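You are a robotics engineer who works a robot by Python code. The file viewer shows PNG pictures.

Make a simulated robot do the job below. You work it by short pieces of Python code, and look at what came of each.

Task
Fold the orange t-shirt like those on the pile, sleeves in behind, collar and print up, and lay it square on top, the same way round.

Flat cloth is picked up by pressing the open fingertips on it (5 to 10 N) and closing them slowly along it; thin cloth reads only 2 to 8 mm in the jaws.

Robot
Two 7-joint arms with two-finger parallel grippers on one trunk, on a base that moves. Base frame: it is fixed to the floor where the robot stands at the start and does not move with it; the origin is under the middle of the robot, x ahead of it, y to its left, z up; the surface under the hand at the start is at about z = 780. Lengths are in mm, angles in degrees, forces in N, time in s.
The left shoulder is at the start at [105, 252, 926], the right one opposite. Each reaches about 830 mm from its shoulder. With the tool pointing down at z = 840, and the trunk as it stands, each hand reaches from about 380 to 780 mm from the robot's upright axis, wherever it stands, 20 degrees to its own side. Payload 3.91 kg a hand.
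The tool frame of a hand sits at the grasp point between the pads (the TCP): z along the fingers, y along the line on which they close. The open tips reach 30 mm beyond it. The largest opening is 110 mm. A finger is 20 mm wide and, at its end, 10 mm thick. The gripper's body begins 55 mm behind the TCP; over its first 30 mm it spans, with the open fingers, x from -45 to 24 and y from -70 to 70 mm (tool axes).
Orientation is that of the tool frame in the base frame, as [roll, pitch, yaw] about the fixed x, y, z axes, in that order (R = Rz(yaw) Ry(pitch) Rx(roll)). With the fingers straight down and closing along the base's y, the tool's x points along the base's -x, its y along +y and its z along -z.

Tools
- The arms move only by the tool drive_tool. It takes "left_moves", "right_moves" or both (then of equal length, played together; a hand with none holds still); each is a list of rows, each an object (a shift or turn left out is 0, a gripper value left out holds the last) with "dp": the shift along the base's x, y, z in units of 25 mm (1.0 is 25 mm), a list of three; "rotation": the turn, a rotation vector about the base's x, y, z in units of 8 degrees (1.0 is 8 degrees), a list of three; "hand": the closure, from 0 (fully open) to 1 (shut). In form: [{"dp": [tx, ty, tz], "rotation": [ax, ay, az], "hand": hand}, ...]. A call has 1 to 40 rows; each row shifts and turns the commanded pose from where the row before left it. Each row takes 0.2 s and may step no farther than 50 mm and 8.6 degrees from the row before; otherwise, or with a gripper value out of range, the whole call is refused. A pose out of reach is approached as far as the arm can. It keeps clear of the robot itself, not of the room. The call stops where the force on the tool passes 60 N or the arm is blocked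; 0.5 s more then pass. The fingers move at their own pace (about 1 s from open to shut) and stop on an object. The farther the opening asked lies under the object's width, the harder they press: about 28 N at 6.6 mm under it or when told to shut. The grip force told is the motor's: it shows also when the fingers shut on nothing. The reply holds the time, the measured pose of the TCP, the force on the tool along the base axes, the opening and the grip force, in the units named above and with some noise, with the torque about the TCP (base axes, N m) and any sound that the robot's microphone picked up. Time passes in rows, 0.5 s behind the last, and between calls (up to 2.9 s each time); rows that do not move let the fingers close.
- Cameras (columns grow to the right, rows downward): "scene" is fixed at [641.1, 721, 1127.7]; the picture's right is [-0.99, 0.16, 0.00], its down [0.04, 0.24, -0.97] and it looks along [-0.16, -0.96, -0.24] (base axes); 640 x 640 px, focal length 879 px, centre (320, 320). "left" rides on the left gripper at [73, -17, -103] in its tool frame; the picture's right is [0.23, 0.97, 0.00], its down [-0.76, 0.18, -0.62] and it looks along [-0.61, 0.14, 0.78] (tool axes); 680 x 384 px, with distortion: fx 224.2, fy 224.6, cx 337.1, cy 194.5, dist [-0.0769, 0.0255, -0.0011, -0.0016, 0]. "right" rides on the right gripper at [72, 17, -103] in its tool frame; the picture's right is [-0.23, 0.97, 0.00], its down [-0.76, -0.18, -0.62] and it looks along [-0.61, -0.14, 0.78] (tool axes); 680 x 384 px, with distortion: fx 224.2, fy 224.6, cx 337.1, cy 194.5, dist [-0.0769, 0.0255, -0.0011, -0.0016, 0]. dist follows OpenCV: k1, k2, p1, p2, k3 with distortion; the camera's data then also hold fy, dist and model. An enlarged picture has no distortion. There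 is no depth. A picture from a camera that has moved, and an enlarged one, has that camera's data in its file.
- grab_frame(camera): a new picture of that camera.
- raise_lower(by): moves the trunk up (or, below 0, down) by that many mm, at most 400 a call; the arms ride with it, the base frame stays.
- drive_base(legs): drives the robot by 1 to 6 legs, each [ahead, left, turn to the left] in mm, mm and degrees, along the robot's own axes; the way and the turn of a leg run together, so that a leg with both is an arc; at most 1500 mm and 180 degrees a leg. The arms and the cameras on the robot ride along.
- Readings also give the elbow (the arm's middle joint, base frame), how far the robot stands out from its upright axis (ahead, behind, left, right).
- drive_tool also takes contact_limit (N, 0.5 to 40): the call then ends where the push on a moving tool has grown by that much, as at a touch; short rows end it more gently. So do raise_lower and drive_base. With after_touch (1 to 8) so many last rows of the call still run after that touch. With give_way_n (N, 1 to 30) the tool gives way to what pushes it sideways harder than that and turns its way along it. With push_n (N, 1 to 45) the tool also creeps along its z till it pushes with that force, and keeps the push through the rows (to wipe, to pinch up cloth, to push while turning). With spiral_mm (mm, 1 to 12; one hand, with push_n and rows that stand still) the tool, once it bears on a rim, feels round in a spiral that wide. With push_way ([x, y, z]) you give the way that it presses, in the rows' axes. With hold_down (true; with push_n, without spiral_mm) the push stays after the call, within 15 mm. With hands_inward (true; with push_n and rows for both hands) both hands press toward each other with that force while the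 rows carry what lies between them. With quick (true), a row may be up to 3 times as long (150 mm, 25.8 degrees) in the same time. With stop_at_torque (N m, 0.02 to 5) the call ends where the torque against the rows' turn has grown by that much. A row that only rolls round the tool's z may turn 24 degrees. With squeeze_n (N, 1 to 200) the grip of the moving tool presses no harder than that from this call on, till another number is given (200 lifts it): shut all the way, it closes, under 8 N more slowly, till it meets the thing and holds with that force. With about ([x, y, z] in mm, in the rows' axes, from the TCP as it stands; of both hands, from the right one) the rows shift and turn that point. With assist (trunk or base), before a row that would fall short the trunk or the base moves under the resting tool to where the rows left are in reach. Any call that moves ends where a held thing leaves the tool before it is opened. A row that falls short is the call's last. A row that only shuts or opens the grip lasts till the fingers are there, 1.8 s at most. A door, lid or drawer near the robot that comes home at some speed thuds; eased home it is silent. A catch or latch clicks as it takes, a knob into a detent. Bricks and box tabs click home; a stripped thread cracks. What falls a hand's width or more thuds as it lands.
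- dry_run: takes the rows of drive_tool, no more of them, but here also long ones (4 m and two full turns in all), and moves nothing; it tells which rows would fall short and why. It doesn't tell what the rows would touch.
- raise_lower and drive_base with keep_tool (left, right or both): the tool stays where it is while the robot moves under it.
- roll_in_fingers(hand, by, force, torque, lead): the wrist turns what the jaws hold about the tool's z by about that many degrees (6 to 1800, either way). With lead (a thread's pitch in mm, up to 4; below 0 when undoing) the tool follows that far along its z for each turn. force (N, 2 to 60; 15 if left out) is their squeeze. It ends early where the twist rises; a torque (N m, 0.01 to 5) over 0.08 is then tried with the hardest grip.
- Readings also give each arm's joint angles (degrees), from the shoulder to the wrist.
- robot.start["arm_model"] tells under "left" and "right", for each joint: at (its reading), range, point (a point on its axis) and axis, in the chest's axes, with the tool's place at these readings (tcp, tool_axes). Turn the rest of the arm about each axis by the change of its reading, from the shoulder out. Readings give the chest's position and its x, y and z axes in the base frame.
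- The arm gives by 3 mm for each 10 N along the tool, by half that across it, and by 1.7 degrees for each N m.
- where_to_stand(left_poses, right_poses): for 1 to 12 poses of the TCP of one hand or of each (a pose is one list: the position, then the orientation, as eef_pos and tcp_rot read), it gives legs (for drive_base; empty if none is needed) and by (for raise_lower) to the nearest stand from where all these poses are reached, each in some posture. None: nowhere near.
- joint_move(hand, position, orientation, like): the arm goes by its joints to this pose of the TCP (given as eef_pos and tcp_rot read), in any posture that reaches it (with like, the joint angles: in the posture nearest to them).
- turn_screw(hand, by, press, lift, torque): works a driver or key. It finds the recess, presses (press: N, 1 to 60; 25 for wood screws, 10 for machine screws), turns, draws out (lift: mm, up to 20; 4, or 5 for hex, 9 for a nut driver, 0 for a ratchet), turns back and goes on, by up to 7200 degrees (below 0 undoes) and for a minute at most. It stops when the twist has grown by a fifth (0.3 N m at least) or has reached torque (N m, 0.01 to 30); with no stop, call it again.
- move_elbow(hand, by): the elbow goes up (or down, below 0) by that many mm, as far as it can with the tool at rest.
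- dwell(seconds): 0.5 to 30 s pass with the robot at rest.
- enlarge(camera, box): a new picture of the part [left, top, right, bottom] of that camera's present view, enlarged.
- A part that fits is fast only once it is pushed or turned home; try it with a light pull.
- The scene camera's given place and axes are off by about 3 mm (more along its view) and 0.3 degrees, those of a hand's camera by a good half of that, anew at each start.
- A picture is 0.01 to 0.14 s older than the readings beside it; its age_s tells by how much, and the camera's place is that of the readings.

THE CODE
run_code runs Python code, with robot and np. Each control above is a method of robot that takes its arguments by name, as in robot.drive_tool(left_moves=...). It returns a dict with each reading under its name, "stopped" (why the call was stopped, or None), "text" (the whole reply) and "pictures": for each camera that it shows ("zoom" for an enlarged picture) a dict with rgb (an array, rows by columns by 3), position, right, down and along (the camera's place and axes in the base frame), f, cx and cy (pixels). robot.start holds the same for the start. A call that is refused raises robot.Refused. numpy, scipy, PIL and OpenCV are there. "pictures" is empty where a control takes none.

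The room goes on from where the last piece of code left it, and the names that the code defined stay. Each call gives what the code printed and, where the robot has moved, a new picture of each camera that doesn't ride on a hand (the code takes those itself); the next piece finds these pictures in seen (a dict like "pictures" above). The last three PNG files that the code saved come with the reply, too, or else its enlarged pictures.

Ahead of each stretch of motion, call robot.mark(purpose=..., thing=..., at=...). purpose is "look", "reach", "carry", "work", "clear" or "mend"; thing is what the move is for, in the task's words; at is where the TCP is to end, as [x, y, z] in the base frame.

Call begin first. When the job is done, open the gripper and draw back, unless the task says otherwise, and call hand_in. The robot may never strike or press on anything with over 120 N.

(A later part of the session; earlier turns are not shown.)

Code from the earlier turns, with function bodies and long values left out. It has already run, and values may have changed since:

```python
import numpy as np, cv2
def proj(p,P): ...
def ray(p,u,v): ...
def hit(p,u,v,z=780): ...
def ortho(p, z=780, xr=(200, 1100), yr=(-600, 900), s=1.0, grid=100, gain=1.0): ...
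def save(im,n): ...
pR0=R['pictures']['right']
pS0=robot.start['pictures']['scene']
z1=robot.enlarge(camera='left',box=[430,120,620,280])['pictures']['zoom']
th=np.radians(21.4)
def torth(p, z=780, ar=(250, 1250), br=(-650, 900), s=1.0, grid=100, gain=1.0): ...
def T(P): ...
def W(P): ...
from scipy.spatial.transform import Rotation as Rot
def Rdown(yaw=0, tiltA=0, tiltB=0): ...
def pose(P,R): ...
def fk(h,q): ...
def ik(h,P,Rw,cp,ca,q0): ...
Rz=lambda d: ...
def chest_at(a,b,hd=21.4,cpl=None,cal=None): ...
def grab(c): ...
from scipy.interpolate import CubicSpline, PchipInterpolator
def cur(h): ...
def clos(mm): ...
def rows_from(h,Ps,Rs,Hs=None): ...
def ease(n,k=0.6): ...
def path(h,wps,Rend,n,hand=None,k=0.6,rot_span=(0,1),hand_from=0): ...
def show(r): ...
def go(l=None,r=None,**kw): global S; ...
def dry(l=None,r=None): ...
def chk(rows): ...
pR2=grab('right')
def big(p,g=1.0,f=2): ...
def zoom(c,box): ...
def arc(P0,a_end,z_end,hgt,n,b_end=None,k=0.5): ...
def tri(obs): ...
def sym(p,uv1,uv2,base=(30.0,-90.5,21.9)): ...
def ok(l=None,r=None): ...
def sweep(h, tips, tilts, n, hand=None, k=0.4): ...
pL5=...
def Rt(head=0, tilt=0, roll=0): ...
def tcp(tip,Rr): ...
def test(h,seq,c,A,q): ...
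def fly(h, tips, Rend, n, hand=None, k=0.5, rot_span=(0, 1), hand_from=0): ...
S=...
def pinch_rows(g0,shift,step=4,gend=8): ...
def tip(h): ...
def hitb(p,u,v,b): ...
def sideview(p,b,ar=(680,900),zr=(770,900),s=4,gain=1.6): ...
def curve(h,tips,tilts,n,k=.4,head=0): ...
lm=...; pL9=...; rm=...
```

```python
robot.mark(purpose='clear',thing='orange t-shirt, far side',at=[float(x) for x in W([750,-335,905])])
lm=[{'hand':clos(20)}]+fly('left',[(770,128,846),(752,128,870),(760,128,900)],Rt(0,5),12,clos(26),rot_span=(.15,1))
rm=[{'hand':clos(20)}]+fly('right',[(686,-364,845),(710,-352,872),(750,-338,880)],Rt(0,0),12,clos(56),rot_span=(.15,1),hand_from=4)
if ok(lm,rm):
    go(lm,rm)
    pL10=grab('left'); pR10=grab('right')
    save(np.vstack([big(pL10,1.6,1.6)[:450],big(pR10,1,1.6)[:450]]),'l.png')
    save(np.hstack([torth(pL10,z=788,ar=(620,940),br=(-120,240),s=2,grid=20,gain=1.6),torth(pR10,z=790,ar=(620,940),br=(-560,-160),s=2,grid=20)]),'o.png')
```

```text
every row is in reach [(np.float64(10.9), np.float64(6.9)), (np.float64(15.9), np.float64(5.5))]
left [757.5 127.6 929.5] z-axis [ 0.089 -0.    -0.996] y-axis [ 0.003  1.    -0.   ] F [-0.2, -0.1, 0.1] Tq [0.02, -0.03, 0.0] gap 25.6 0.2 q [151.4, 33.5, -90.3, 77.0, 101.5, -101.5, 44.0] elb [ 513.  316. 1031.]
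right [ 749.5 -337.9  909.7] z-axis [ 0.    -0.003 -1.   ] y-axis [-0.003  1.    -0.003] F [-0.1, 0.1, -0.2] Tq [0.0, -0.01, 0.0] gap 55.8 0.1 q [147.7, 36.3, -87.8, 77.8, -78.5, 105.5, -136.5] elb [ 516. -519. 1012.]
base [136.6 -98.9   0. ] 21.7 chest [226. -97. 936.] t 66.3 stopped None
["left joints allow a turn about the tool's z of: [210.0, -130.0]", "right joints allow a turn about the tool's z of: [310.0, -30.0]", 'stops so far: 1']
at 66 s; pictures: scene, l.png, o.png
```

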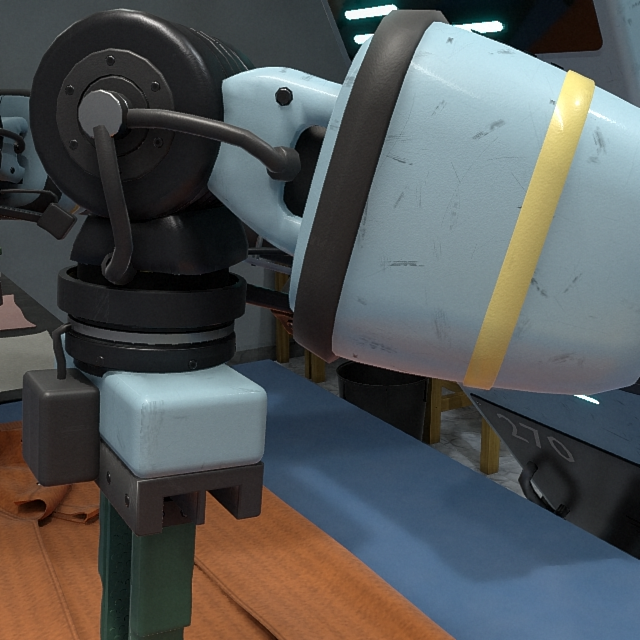

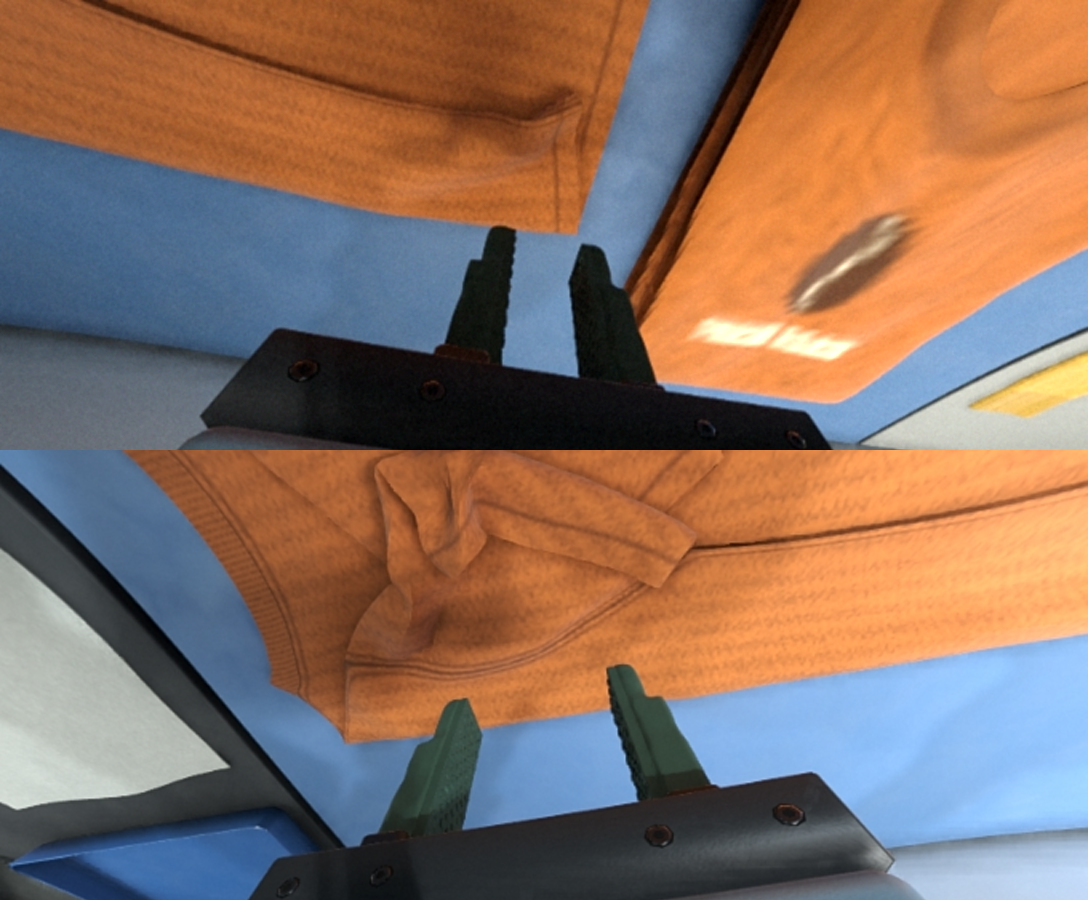

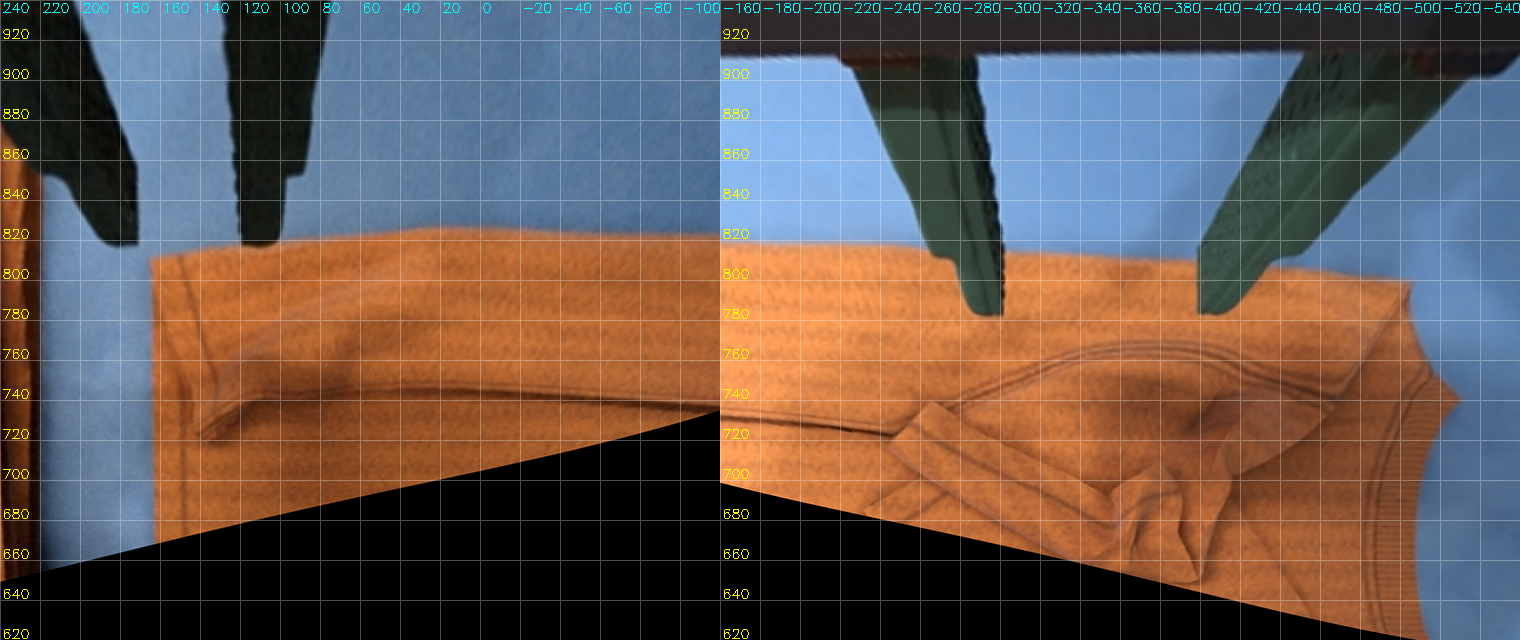

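```python
zp=zoom('left',[380,0,680,280])
save(big(zp,1.4,2),'zp.png')
ims=[torth(p,z=820,ar=(540,980),br=(180,540),s=1.4,grid=20,gain=1.4) for p in(z1,pL10,pL5)]
save(np.hstack(ims),'o.png')
print(T(pL10['position']),T(z1['position']),T(pL5['position']))
```

```text
[ 675.00161331  111.17226288 1025.9       ] [ 359.81212545   31.80572872 1169.7       ] [574.11027882 116.55637155 921.6       ]
at 66 s; pictures: zp.png, o.png
```

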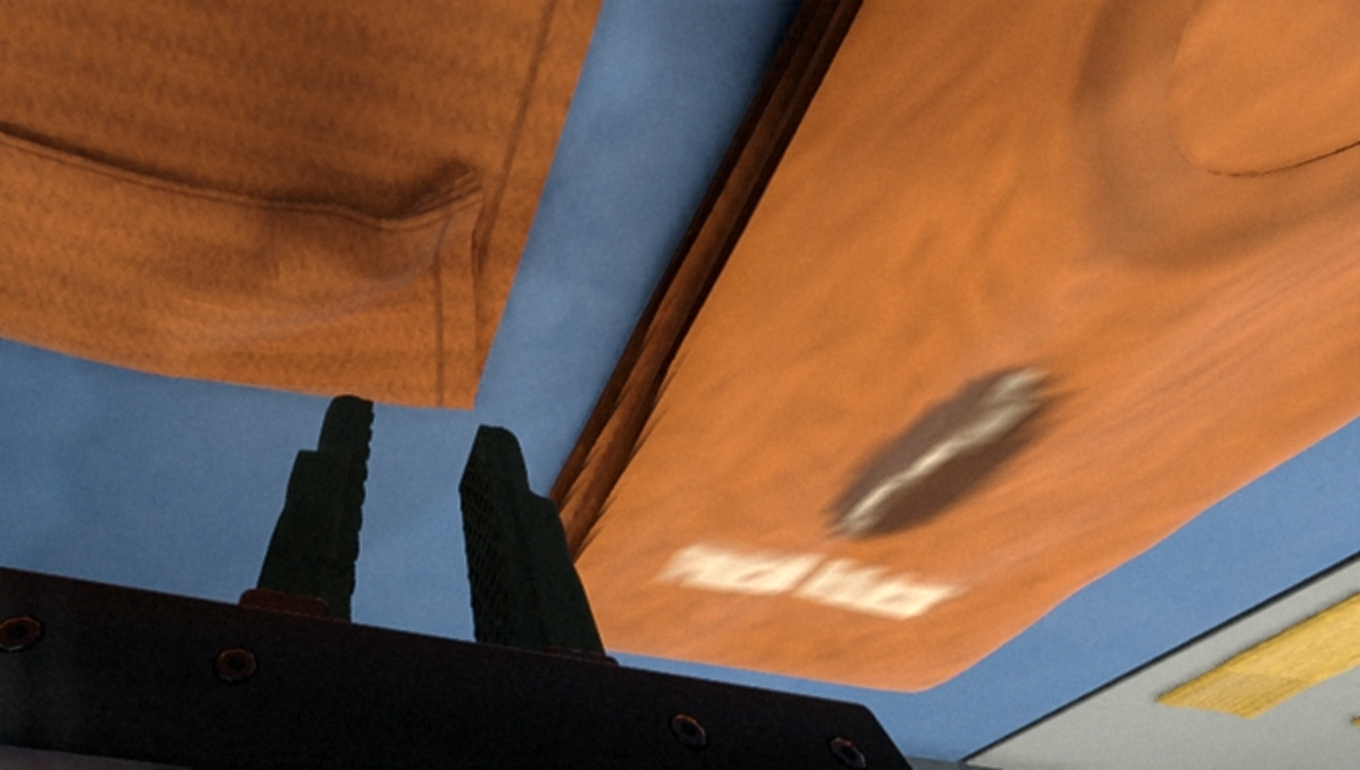

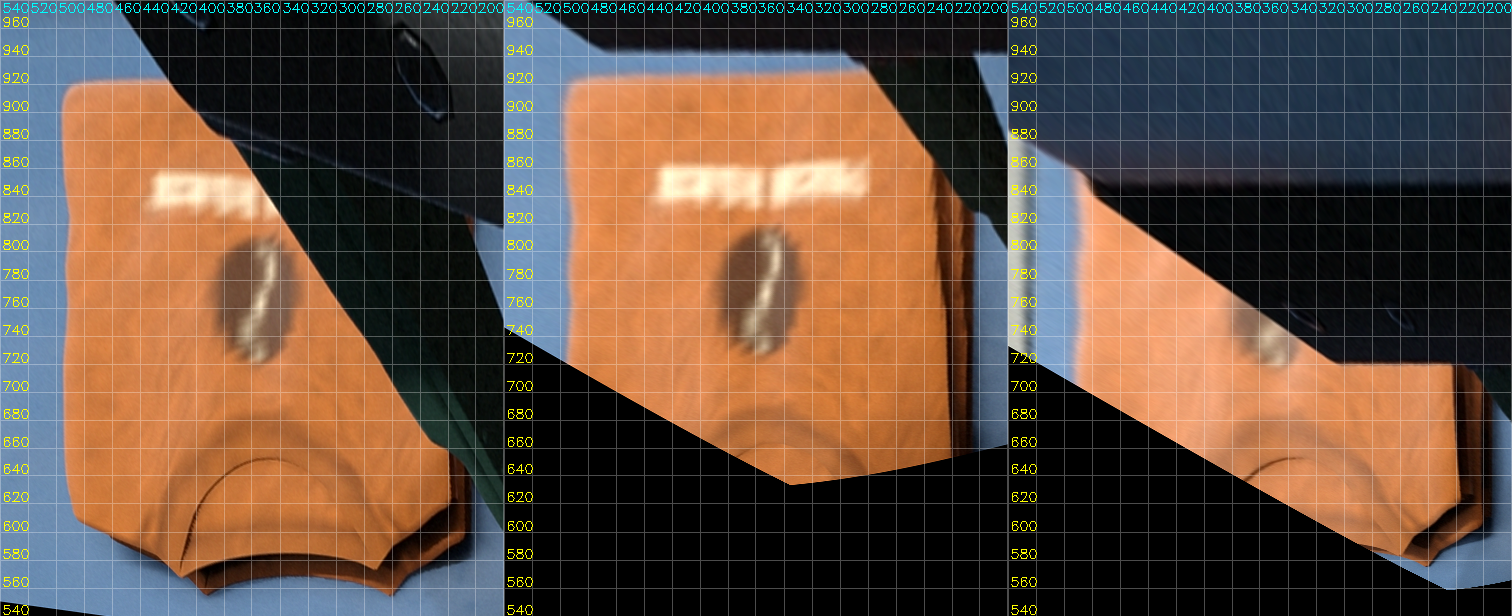

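```python
lm=fly('left',[(738,135,830),(733,136,788)],Rt(0,0),7,clos(38))
rm=fly('right',[(745,-341,820),(738,-342,793)],Rt(0,0),7,clos(56))
if ok(lm,rm):
    robot.mark(purpose='mend',thing='orange t-shirt, flatten the far cuff and draw in the far flap',at=[float(x) for x in W([570,-342,830])])
    go(lm,rm)
    a=zoom('left',[230,60,450,230]); b=zoom('right',[180,20,480,230])
    save(np.vstack([big(a,1.7,1.5),big(b,1,1.5)]),'z.png')
```

```text
every row is in reach [(np.float64(20.8), np.float64(0.9)), (np.float64(16.0), np.float64(0.1))]
left [732.9 135.9 818.7] z-axis [ 0.002  0.002 -1.   ] y-axis [0.002 1.    0.002] F [-0.2, -0.2, 0.6] Tq [0.03, -0.01, 0.0] gap 37.4 0.0 q [142.1, 39.4, -93.8, 88.4, 99.2, -94.3, 48.5] elb [508. 346. 981.]
right [ 739.  -342.   823.4] z-axis [-0.003  0.    -1.   ] y-axis [0.005 1.    0.   ] F [0.5, 0.3, 0.2] Tq [-0.04, 0.07, 0.0] gap 55.8 0.0 q [140.4, 41.3, -90.7, 87.4, -82.2, 96.8, -132.8] elb [ 510. -544.  974.]
base [136.6 -98.9   0. ] 21.7 chest [226. -97. 937.] t 68.1 stopped None
["left joints allow a turn about the tool's z of: [220.0, -120.0]", "right joints allow a turn about the tool's z of: [310.0, -40.0]", 'stops so far: 1']
at 68 s; pictures: scene, z.png
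```

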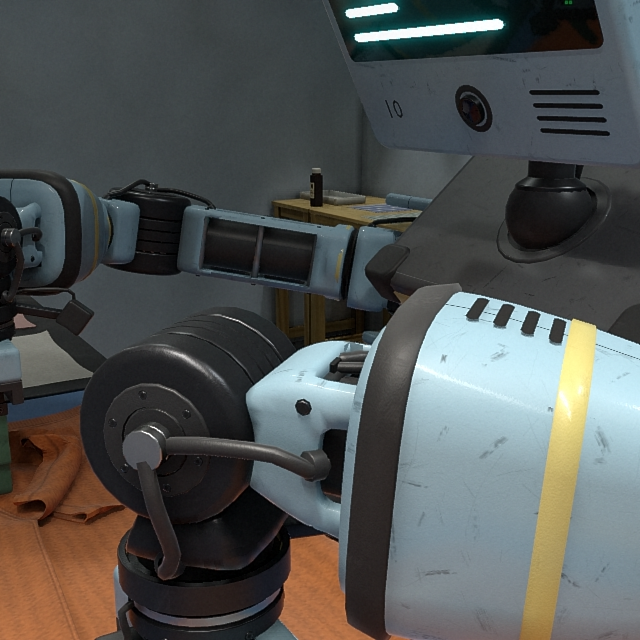

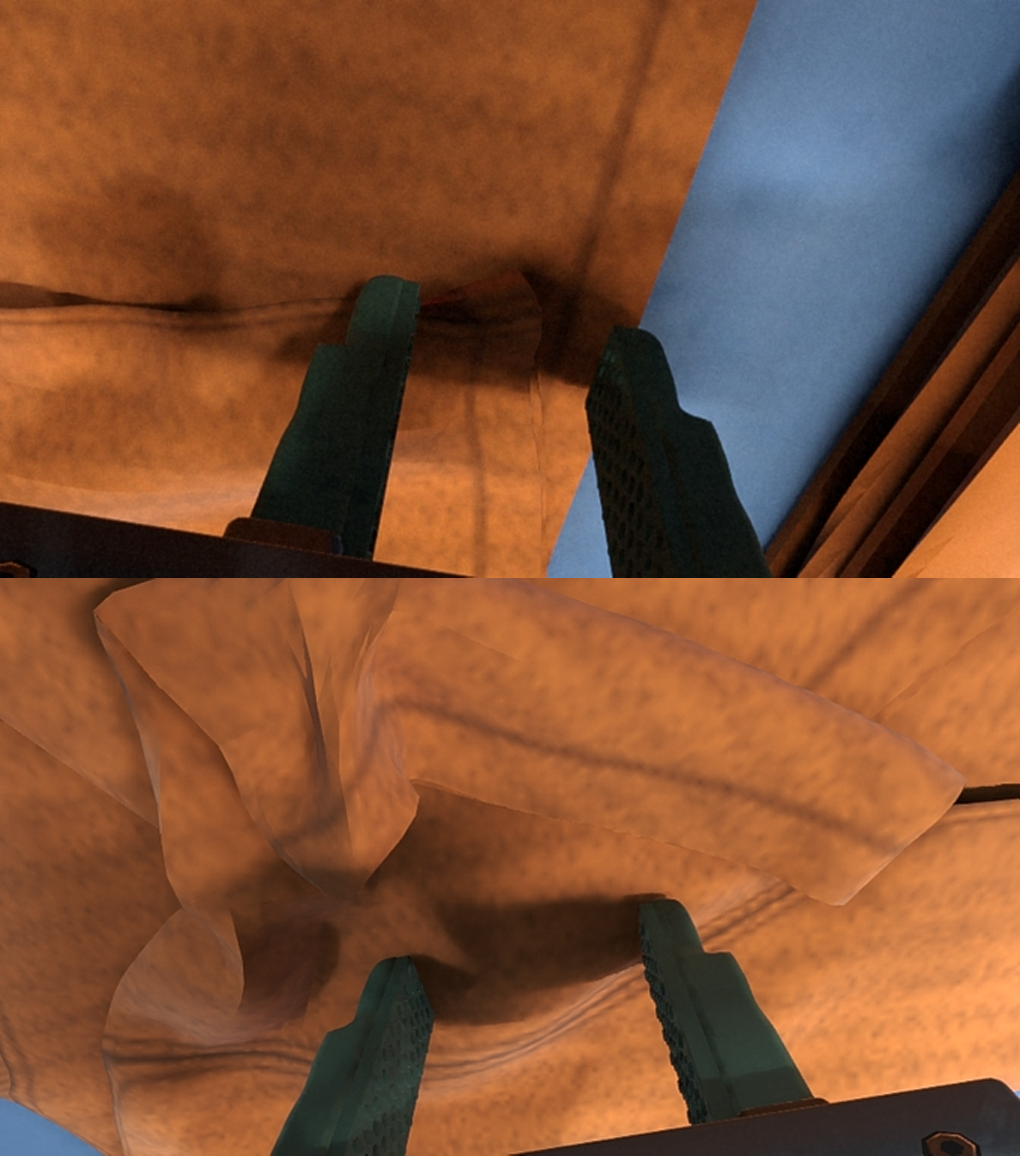

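```python
n=14
l1=fly('left',[(741,135,785.5)],Rt(0,0),3)
lm=l1+pinch_rows(38,[0,0,0]); lm+= [{'dp':[0,0,0]}]*(n-len(lm))
rm=fly('right',[(720,-342,791.5),(640,-343,791),(585,-344,791),(568,-344,812)],Rt(0,0),n,k=.3)
if ok(lm,rm):
    go(lm,rm)
    a=zoom('left',[230,60,450,230]); pR11=grab('right')
    save(big(a,1.7,1.5),'z.png'); save(big(pR11),'r.png')
    save(big(zoom('scene',[0,340,300,640]),1.3,1.4),'s.png')
```

```text
every row is in reach [(np.float64(3.6), np.float64(0.1)), (np.float64(15.9), np.float64(0.0))]
left [741.  135.2 815.8] z-axis [-0.  0. -1.] y-axis [-0.007  1.     0.   ] F [-0.4, -0.6, 1.2] Tq [0.0, -0.03, 0.0] gap 2.5 8.5 q [141.6, 38.3, -93.7, 86.1, 98.9, -94.2, 47.7] elb [513. 340. 979.]
right [ 567.2 -344.1  841.2] z-axis [ 0.005  0.002 -1.   ] y-axis [-0.003  1.     0.002] F [0.2, 0.5, -0.1] Tq [-0.05, 0.04, -0.01] gap 55.8 0.0 q [146.0, 59.3, -87.4, 126.9, -73.6, 97.9, -110.8] elb [ 434. -618.  980.]
base [136.6 -98.9   0. ] 21.7 chest [226. -97. 937.] t 71.3 stopped None
["left joints allow a turn about the tool's z of: [220.0, -120.0]", "right joints allow a turn about the tool's z of: [280.0, -60.0]", 'stops so far: 1']
at 71 s; pictures: scene, z.png, r.png, s.png
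```

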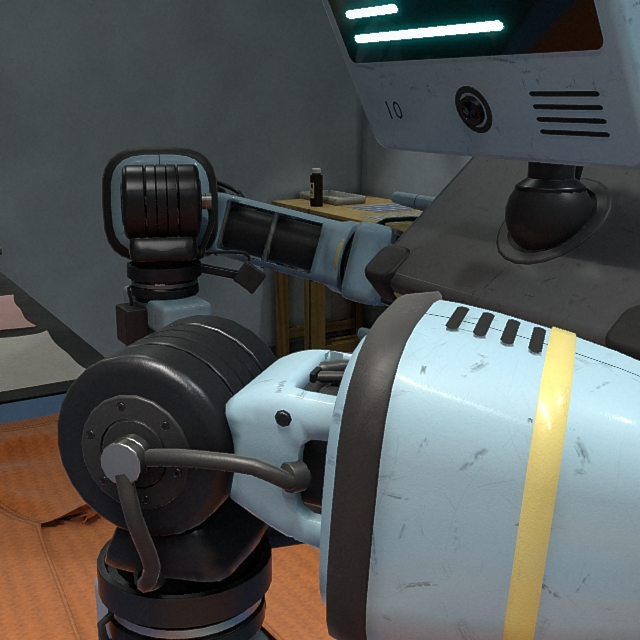

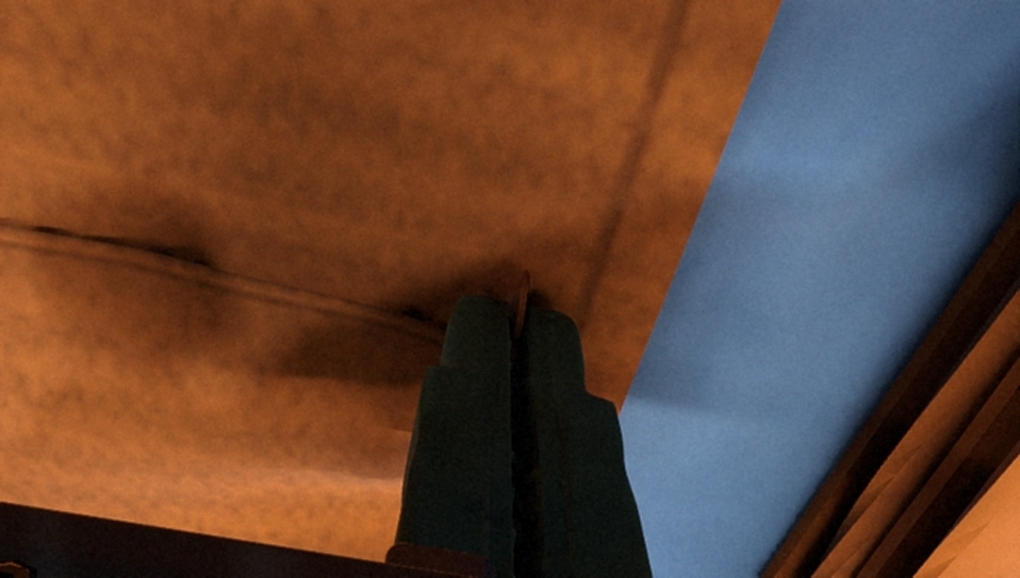

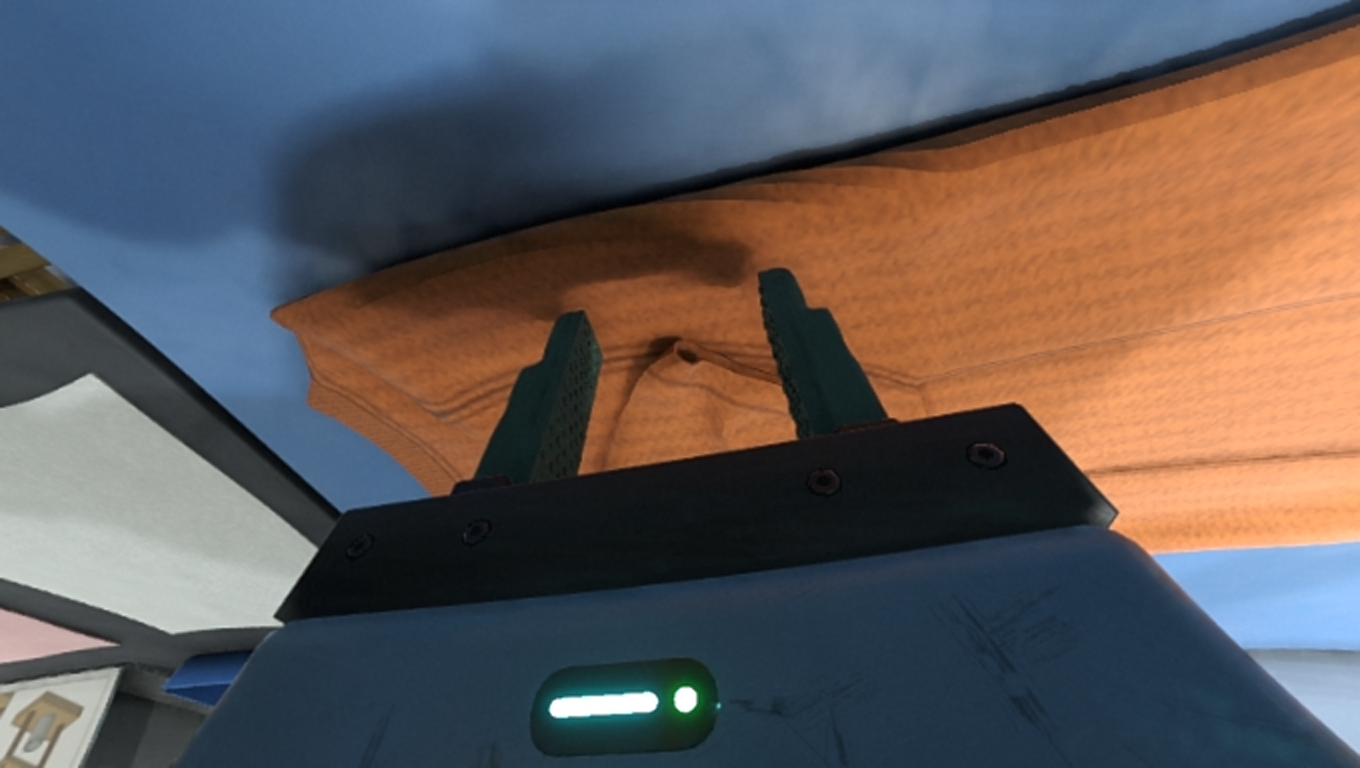

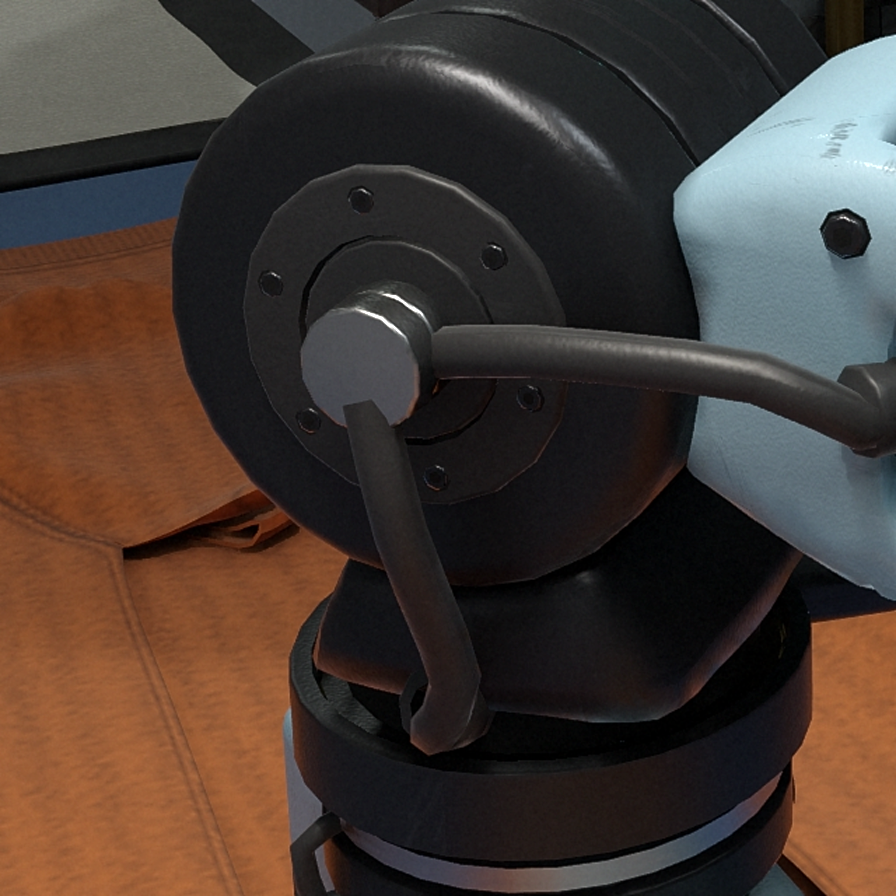

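```python
lm=fly('left',[(730,145,792),(715,158,791)],Rt(0,12),6)
if ok(lm):
    go(lm)
    pL11=grab('left')
    save(big(pL11,1.6),'l.png')
    save(np.hstack([torth(pL11,z=786,ar=(500,900),br=(-200,240),s=1.6,grid=20,gain=1.6),torth(pR11,z=786,ar=(500,900),br=(-560,0),s=1.6,grid=20)]),'o.png')
```

```text
every row is in reach [(np.float64(8.4), np.float64(2.5))]
left [708.5 157.5 819.6] z-axis [ 0.206 -0.002 -0.979] y-axis [ 0.002  1.    -0.002] F [0.3, -0.8, 0.4] Tq [0.02, -0.02, 0.01] gap 2.5 8.4 q [143.5, 49.6, -94.0, 104.9, 90.5, -87.0, 54.7] elb [469. 392. 979.]
right [ 567.4 -344.2  841.4] z-axis [ 0.003  0.002 -1.   ] y-axis [-0.003  1.     0.002] F [0.0, 0.4, 0.0] Tq [-0.04, 0.01, 0.0] gap 55.8 0.1 q [145.8, 59.3, -87.4, 126.8, -73.7, 97.8, -110.9] elb [ 433. -619.  980.]
base [136.6 -98.9   0. ] 21.7 chest [226. -97. 938.] t 72.8 stopped None
["left joints allow a turn about the tool's z of: [220.0, -110.0]", 'stops so far: 1']
at 73 s; pictures: scene, l.png, o.png
```

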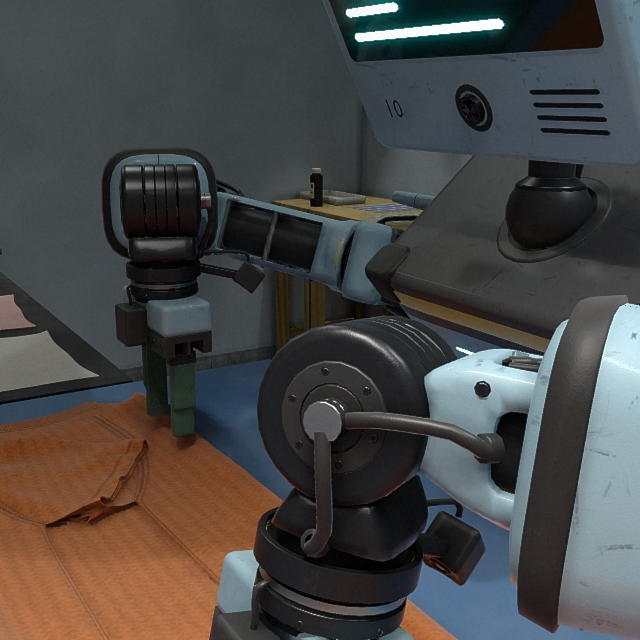

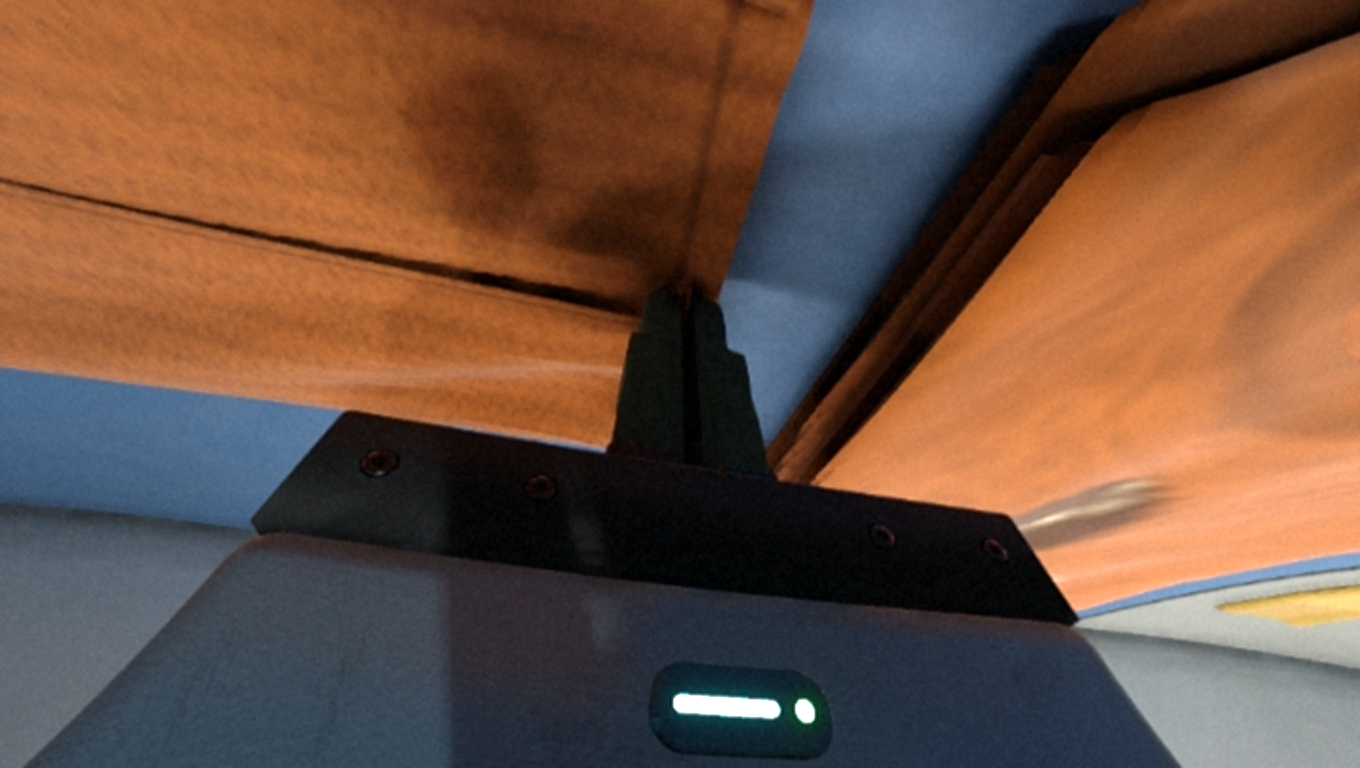

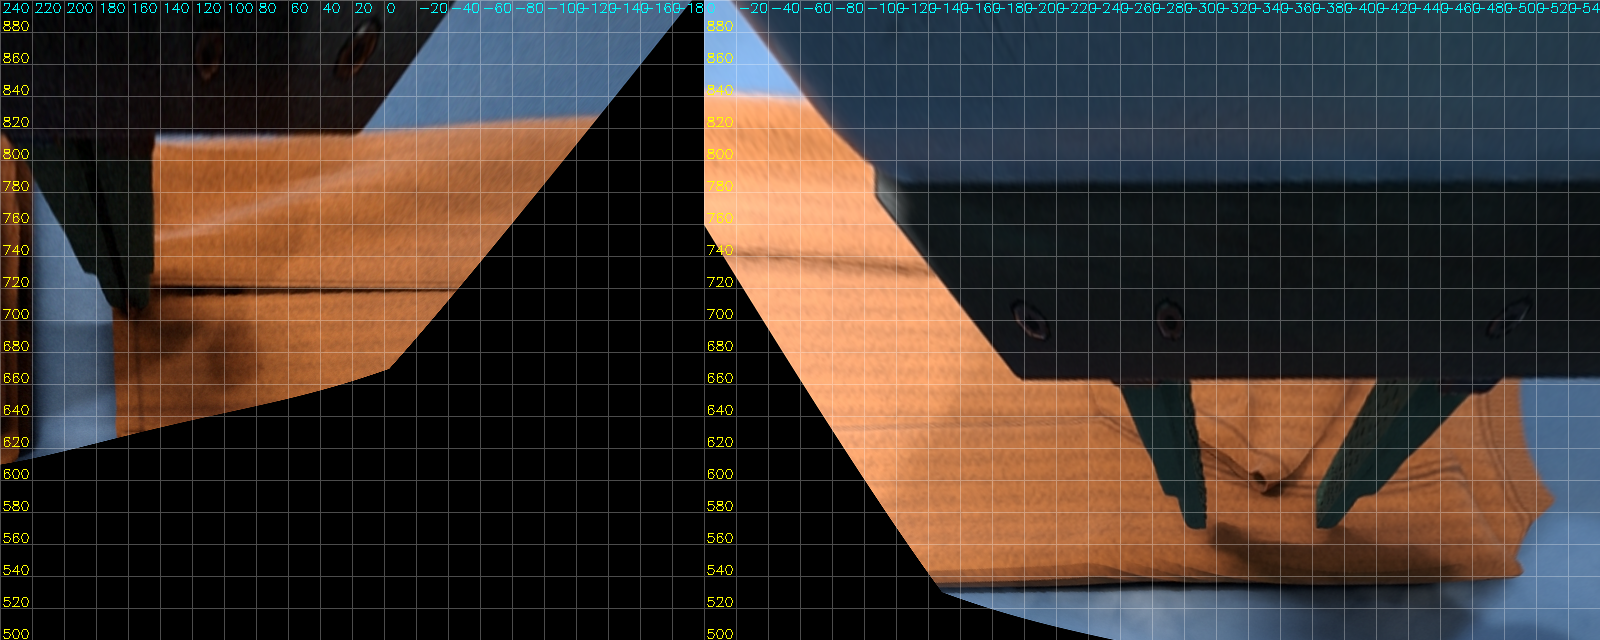

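```python
def Rb(tb,yaw=0):
    # jaws close along a, camera on the +b side; tips lean toward +b by tb; whole thing turned by yaw
    return Rot.from_euler('z',np.degrees(th)+yaw,degrees=True)*Rot.from_euler('x',tb,degrees=True)*Rot.from_euler('z',-90,degrees=True)*Rot.from_euler('xyz',[180,0,180],degrees=True)
def PZ(tp,Rr): return pose(tcp(tp,Rr),Rr)
def ws(name,ls,rs):
    r=robot.where_to_stand(left_poses=[PZ(*x) for x in ls],right_poses=[PZ(*x) for x in rs]); print(name,r['text'].replace('\n',' '))
ws('hem pick',[((772,160,788),Rb(-28))],[((572,160,788),Rb(-28))])
for t in(20,35,50):
    ws('collar %d'%t,[((775,-490,800),Rb(t))],[((565,-490,800),Rb(t))])
ws('top',[((772,-170,1080),Rb(0))],[((572,-170,1080),Rb(0))])
def best(seqL,seqR,stands,qL,qR):
    out=[]
    for st in stands:
        c,A=chest_at(st[0],st[1],21.4+st[2]); err=0; ql=qL.copy(); qr=qR.copy(); mg=99
        for h,seq in(('left',seqL),('right',seqR)):
            q=(ql if h=='left' else qr)
            for tp,Rr in seq:
                q,e,er=ik(h,W(tcp(tp,Rr)),Rr.as_matrix(),c,A,q); err=max(err,e+5*er)
            if h=='left': ql=q
            else: qr=q
        out.append((round(err),st,ql.round().astype(int).tolist(),qr.round().astype(int).tolist()))
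    out.sort(key=lambda x:x[0]); return out
qL=np.array([145,35,-95,80,98,-95,-45.]); qR=np.array([142,45,-88,90,-80,97,-40.])
import time; t0=time.time()
for t in(30,45):
    o=best([((775,-490,800),Rb(t))],[((565,-490,800),Rb(t))],[(a,b,hd) for a in(90,140) for b in(-750,-600,-450) for hd in(-25,0)],qL,qR)
    print(t,time.time()-t0); [print('  ',x) for x in o[:6]]
```

```text
hem pick legs: [[75.0, 225.0, 0.0]] by: 100.0
collar 20 legs: [[150.0, -825.0, 0.0], [0.0, 0.0, 30.0]] by: 100.0
collar 35 legs: [[225.0, -825.0, 0.0], [0.0, 0.0, 30.0]] by: 100.0
collar 50 legs: [[150.0, -825.0, 0.0], [0.0, 0.0, 30.0]] by: 0.0
top legs: [[150.0, -75.0, 0.0]] by: 200.0
30 1.592128038406372
   (0, (90, -750, 0), [144, 16, -108, 56, 86, -104, -55], [134, -12, -83, 73, -86, 67, -5])
   (0, (90, -600, 0), [140, -11, -108, 28, 87, -108, -57], [132, 14, -81, 101, -85, 69, -2])
   (0, (90, -450, -25), [145, 16, -110, 57, 96, -112, -30], [131, 2, -80, 87, -74, 74, -31])
   (0, (140, -750, 0), [147, 24, -107, 75, 87, -107, -44], [134, -12, -83, 83, -90, 67, 6])
   (0, (140, -600, -25), [153, 45, -112, 95, 96, -112, -20], [133, -17, -81, 83, -80, 69, -15])
   (0, (140, -600, 0), [144, 1, -105, 57, 92, -110, -39], [132, 14, -81, 111, -89, 69, 8])
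45 3.149641990661621
   (0, (90, -750, 0), [144, 9, -115, 53, 80, -109, -54], [125, -4, -80, 84, -94, 55, -3])
   (0, (90, -600, -25), [155, 30, -128, 78, 95, -112, -30], [124, -14, -79, 77, -78, 60, -29])
   (0, (90, -450, -25), [148, 1, -136, 44, 110, -112, -38], [123, 8, -77, 91, -71, 65, -37])
   (0, (140, -750, 0), [147, 16, -115, 73, 83, -112, -42], [123, -4, -79, 94, -102, 58, 8])
   (0, (140, -600, -25), [159, 33, -129, 91, 100, -112, -20], [124, -10, -80, 91, -83, 58, -18])
   (0, (140, -600, 0), [146, -10, -121, 48, 96, -112, -43], [125, 22, -79, 118, -95, 55, 7])
at 73 s; pictures: scene
```

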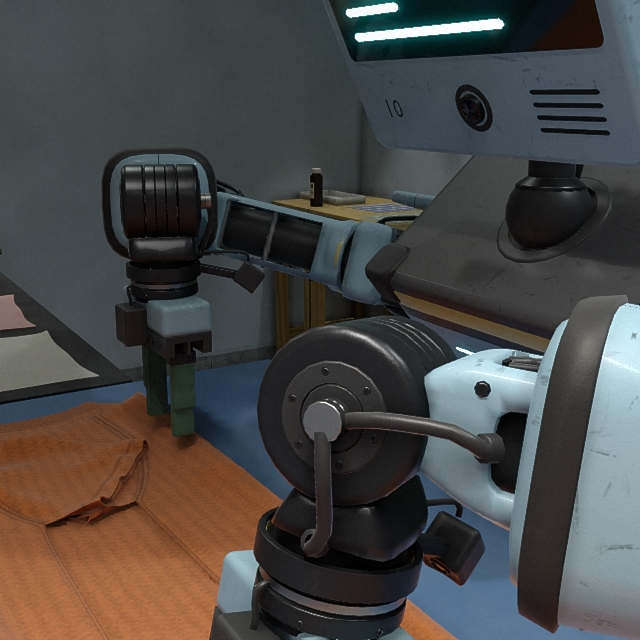

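```python
print('toe',T(hit(pR2,252,22,10)).round(),'knee',[T(hit(pR2,236,20,z)).round() for z in(250,330,400)])
print('bin',[T(hit(pS0,383,372,z)).round() for z in(280,350)],'legs',T(hit(pS0,489,472,0)).round(),T(hit(pS0,434,442,0)).round(),T(hit(pS0,317,380,0)).round())
print('legs from right cam',T(hit(pR2,90,132,0)).round(),T(hit(pR2,133,184,0)).round(), T(hit(pR0,168,187,0)).round(),T(hit(pR0,184,189,0)).round())
def vdry(stand,seqL,seqR):
    # dry-run poses as if the base stood at stand=(a,b,turn); first row pair leads from the present pose
    b0=T(list(S['robot x, y, heading'][:2])+[0]); h0=S['robot x, y, heading'][2]-21.4
    Q=Rot.from_euler('z',h0-stand[2],degrees=True); out=[]
    for h,seq in(('left',seqL),('right',seqR)):
        Ps=[b0+Q.apply(tcp(tp,Rr)-np.array([stand[0],stand[1],0])) for tp,Rr in seq]
        out.append(rows_from(h,Ps,[Q*Rr for tp,Rr in seq]))
    print(stand,robot.dry_run(left_moves=out[0],right_moves=out[1])['text'])
for st in[(110,130,0),(130,130,0),(110,60,0),(110,200,0)]:
    vdry(st,[((772,160,850),Rb(-28)),((772,160,788),Rb(-28)),((772,100,930),Rb(-20)),((772,0,1040),Rb(-10)),((772,-60,1080),Rb(0))],[((572,160,850),Rb(-28)),((572,160,788),Rb(-28)),((572,100,930),Rb(-20)),((572,0,1040),Rb(-10)),((572,-60,1080),Rb(0))])
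for st in[(110,-600,0),(110,-500,-15),(110,-450,-25),(110,-550,-15)]:
    vdry(st,[((772,-300,1000),Rb(10)),((772,-420,900),Rb(30)),((775,-490,800),Rb(40))],[((572,-300,1000),Rb(10)),((572,-420,900),Rb(30)),((565,-490,800),Rb(40))])
```

```text
toe [  95. -221.   10.] knee [array([ 128., -224.,  250.]), array([ 156., -232.,  330.]), array([ 181., -238.,  400.])]
bin [array([ -686., -1772.,   280.]), array([ -558., -1590.,   350.])] legs [ -890. -1480.     0.] [ -896. -1764.     0.] [ -899. -2551.     0.]
legs from right cam [-838. -407.    0.] [-877. -706.    0.] [  468. -1738.     0.] [  541. -1664.     0.]
(110, 130, 0) left hand would fall short: row 4, 5 (row 4: the arm would meet the robot's body; short by 141.0 mm and 9.0 degrees; no clear posture reaches the last pose from here; it does with the base 141.0 mm ahead and -141.0 to the left and the trunk moved by 150.0; with assist the robot looks for a place from which the rows are in reach)
right hand would fall short: row 4, 5 (row 4: joint 1, 6 at its end (1 is at the shoulder); short by 49.0 mm and 2.0 degrees; the last pose is in reach with the trunk moved by 50.0 mm; with assist the robot looks for a place from which the rows are in reach)
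(130, 130, 0) left hand would fall short: row 4, 5 (row 4: the arm would meet the robot's body; short by 117.0 mm and 8.0 degrees; no clear posture reaches the last pose from here; it does with the base 141.0 mm ahead and -141.0 to the left and the trunk moved by 150.0; with assist the robot looks for a place from which the rows are in reach)
right hand would fall short: row 4, 5 (row 4: joint 1, 6 at its end (1 is at the shoulder); short by 50.0 mm and 2.0 degrees; another posture of the arm reaches the last pose; with assist the robot looks for a place from which the rows are in reach)
(110, 60, 0) left hand would fall short: row 4, 5 (row 4: the arm would meet the other arm; short by 112.0 mm and 7.0 degrees; no clear posture reaches the last pose from here; it does with the base 141.0 mm ahead and -141.0 to the left and the trunk moved by 150.0; with assist the robot looks for a place from which the rows are in reach)
right hand would fall short: row 1, 2, 3, 4, 5 (row 1: the arm would meet the robot's body; short by 50.0 mm and 12.0 degrees; the last pose is in reach with the trunk moved by 50.0 mm; with assist the robot looks for a place from which the rows are in reach)
(110, 200, 0) left hand would fall short: row 3, 4, 5 (row 3: the arm would meet the robot's body; short by 50.0 mm and 3.0 degrees; no clear posture reaches the last pose from here; it does with the base 212.0 mm ahead and -212.0 to the left and the trunk moved by 150.0; with assist the robot looks for a place from which the rows are in reach)
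right hand would fall short: row 4, 5 (row 4: joint 1, 6 at its end (1 is at the shoulder); short by 72.0 mm and 4.0 degrees; another posture of the arm reaches the last pose; with assist the robot looks for a place from which the rows are in reach)
(110, -600, 0) left hand would fall short: row 2 (row 2: the arm would meet the other arm; short by 74.0 mm and 9.0 degrees; the last pose is in reach with the trunk moved by -100.0 mm; with assist the robot looks for a place from which the rows are in reach)
right hand would fall short: row 1, 2 (row 1: the arm would meet the robot's body; short by 144.0 mm and 23.0 degrees; another posture of the arm reaches the last pose; with assist the robot looks for a place from which the rows are in reach)
(110, -500, -15) left hand would fall short: row 1 (row 1: joint 1, 6 at its end (1 is at the shoulder); short by 5.0 mm and 1.0 degrees; another posture of the arm reaches the last pose; with assist the robot looks for a place from which the rows are in reach)
right hand would fall short: row 1, 2 (row 1: the arm would meet the robot's body; short by 147.0 mm and 19.0 degrees; another posture of the arm reaches the last pose; with assist the robot looks for a place from which the rows are in reach)
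(110, -450, -25) left hand would fall short: row 1, 2 (row 1: joint 1, 6 at its end (1 is at the shoulder); short by 40.0 mm and 10.0 degrees; another posture of the arm reaches the last pose; with assist the robot looks for a place from which the rows are in reach)
right hand would fall short: row 1, 2 (row 1: the arm would meet the robot's body; short by 173.0 mm and 18.0 degrees; another posture of the arm reaches the last pose; with assist the robot looks for a place from which the rows are in reach)
(110, -550, -15) left hand would fall short: row 1 (row 1: joint 1, 6 at its end (1 is at the shoulder); short by 18.0 mm and 5.0 degrees; another posture of the arm reaches the last pose; with assist the robot looks for a place from which the rows are in reach)
right hand would fall short: row 1, 2 (row 1: the arm would meet the robot's body; short by 203.0 mm and 24.0 degrees; another posture of the arm reaches the last pose; with assist the robot looks for a place from which the rows are in reach)
at 73 s; pictures: scene
```

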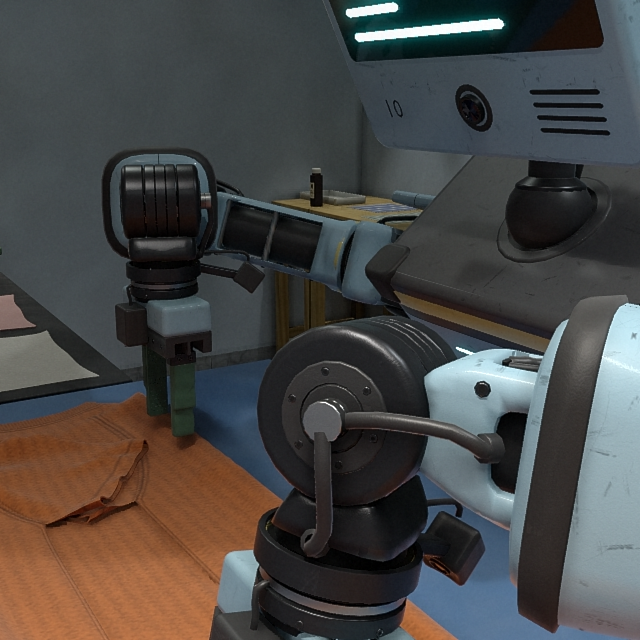

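```python
robot.mark(purpose='clear',thing='orange t-shirt, far flap',at=[float(x) for x in W([710,160,1000])])
lm=fly('left',[(715,159,788)],Rt(0,12),1)+[{'hand':clos(16)}]
go(lm)
lm=fly('left',[(712,163,830)],Rt(0,8),3,clos(30),hand_from=1)
rm=fly('right',[(600,-344,830)],Rt(0,0),3)
go(lm,rm)
S=robot.raise_lower(by=150); show(S); print(S['chest position'],S['chest axes'],S['trunk travel left (down, up)'],S['stands out'])
pL12=grab('left'); pR12=grab('right')
save(np.hstack([torth(pL12,z=786,ar=(480,900),br=(-200,240),s=1.6,grid=20,gain=1.6),torth(pR12,z=786,ar=(480,900),br=(-580,-60),s=1.6,grid=20)]),'o.png')
```

```text
left [709.5 160.2 817.5] z-axis [ 0.204 -0.002 -0.979] y-axis [ 0.002  1.    -0.002] F [-0.4, 0.3, 0.1] Tq [-0.03, -0.05, -0.01] gap 16.6 0.1 q [143.2, 49.9, -94.1, 104.8, 90.4, -86.8, 54.3] elb [468. 392. 978.]
right [ 567.6 -344.1  841.3] z-axis [ 0.003  0.002 -1.   ] y-axis [-0.003  1.     0.002] F [0.0, 0.3, 0.1] Tq [-0.04, 0.01, 0.01] gap 55.8 0.0 q [145.8, 59.3, -87.5, 126.8, -73.7, 97.8, -110.9] elb [ 433. -618.  980.]
base [136.6 -98.9   0. ] 21.7 chest [226. -97. 938.] t 73.7 stopped None
["left joints allow a turn about the tool's z of: [220.0, -110.0]", 'stops so far: 1']
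left [707.3 162.1 859.9] z-axis [ 0.143  0.003 -0.99 ] y-axis [0.003 1.    0.003] F [-0.1, -0.2, 0.0] Tq [0.03, -0.01, 0.0] gap 30.2 0.1 q [146.4, 47.8, -91.4, 99.9, 96.3, -93.9, 51.6] elb [473. 384. 994.]
right [ 599.9 -344.7  860.6] z-axis [ 0.     0.003 -1.   ] y-axis [0.005 1.    0.003] F [0.0, 0.0, 0.3] Tq [0.01, 0.0, 0.0] gap 55.8 0.1 q [146.2, 55.8, -86.4, 118.7, -73.4, 100.3, -114.6] elb [ 448. -606.  986.]
base [136.6 -98.9   0. ] 21.7 chest [226. -97. 938.] t 74.9 stopped None
["left joints allow a turn about the tool's z of: [220.0, -120.0]", "right joints allow a turn about the tool's z of: [290.0, -60.0]", 'stops so far: 1']
left [706.4 162.2 880.8] z-axis [ 0.143  0.003 -0.99 ] y-axis [0.003 1.    0.003] F [-0.3, 0.0, -0.1] Tq [0.01, -0.03, 0.0] gap 30.2 0.0 q [145.1, 47.2, -86.4, 98.6, 96.1, -98.1, 51.4] elb [475. 381. 993.]
right [ 598.8 -344.1  880.5] z-axis [ 0.002  0.002 -1.   ] y-axis [0.003 1.    0.002] F [0.2, 0.4, 0.0] Tq [-0.04, 0.03, 0.0] gap 55.8 0.1 q [144.0, 54.9, -80.5, 117.4, -72.5, 104.5, -113.8] elb [ 452. -602.  984.]
base [136.6 -98.9   0. ] 21.7 chest [225. -97. 939.] t 76.6 stopped None
['right hand out of reach, approached as far as the arm can: row 1', 'stops so far: 1']
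[245.3, -8.0, 939.0] [[0.7134, 0.286, -0.6397], [-0.3721, 0.9282, 0.0], [0.5938, 0.238, 0.7686]] [-186.0, 328.0] [610.0, 320.0, 540.0, 580.0]
at 77 s; pictures: scene, o.png
```

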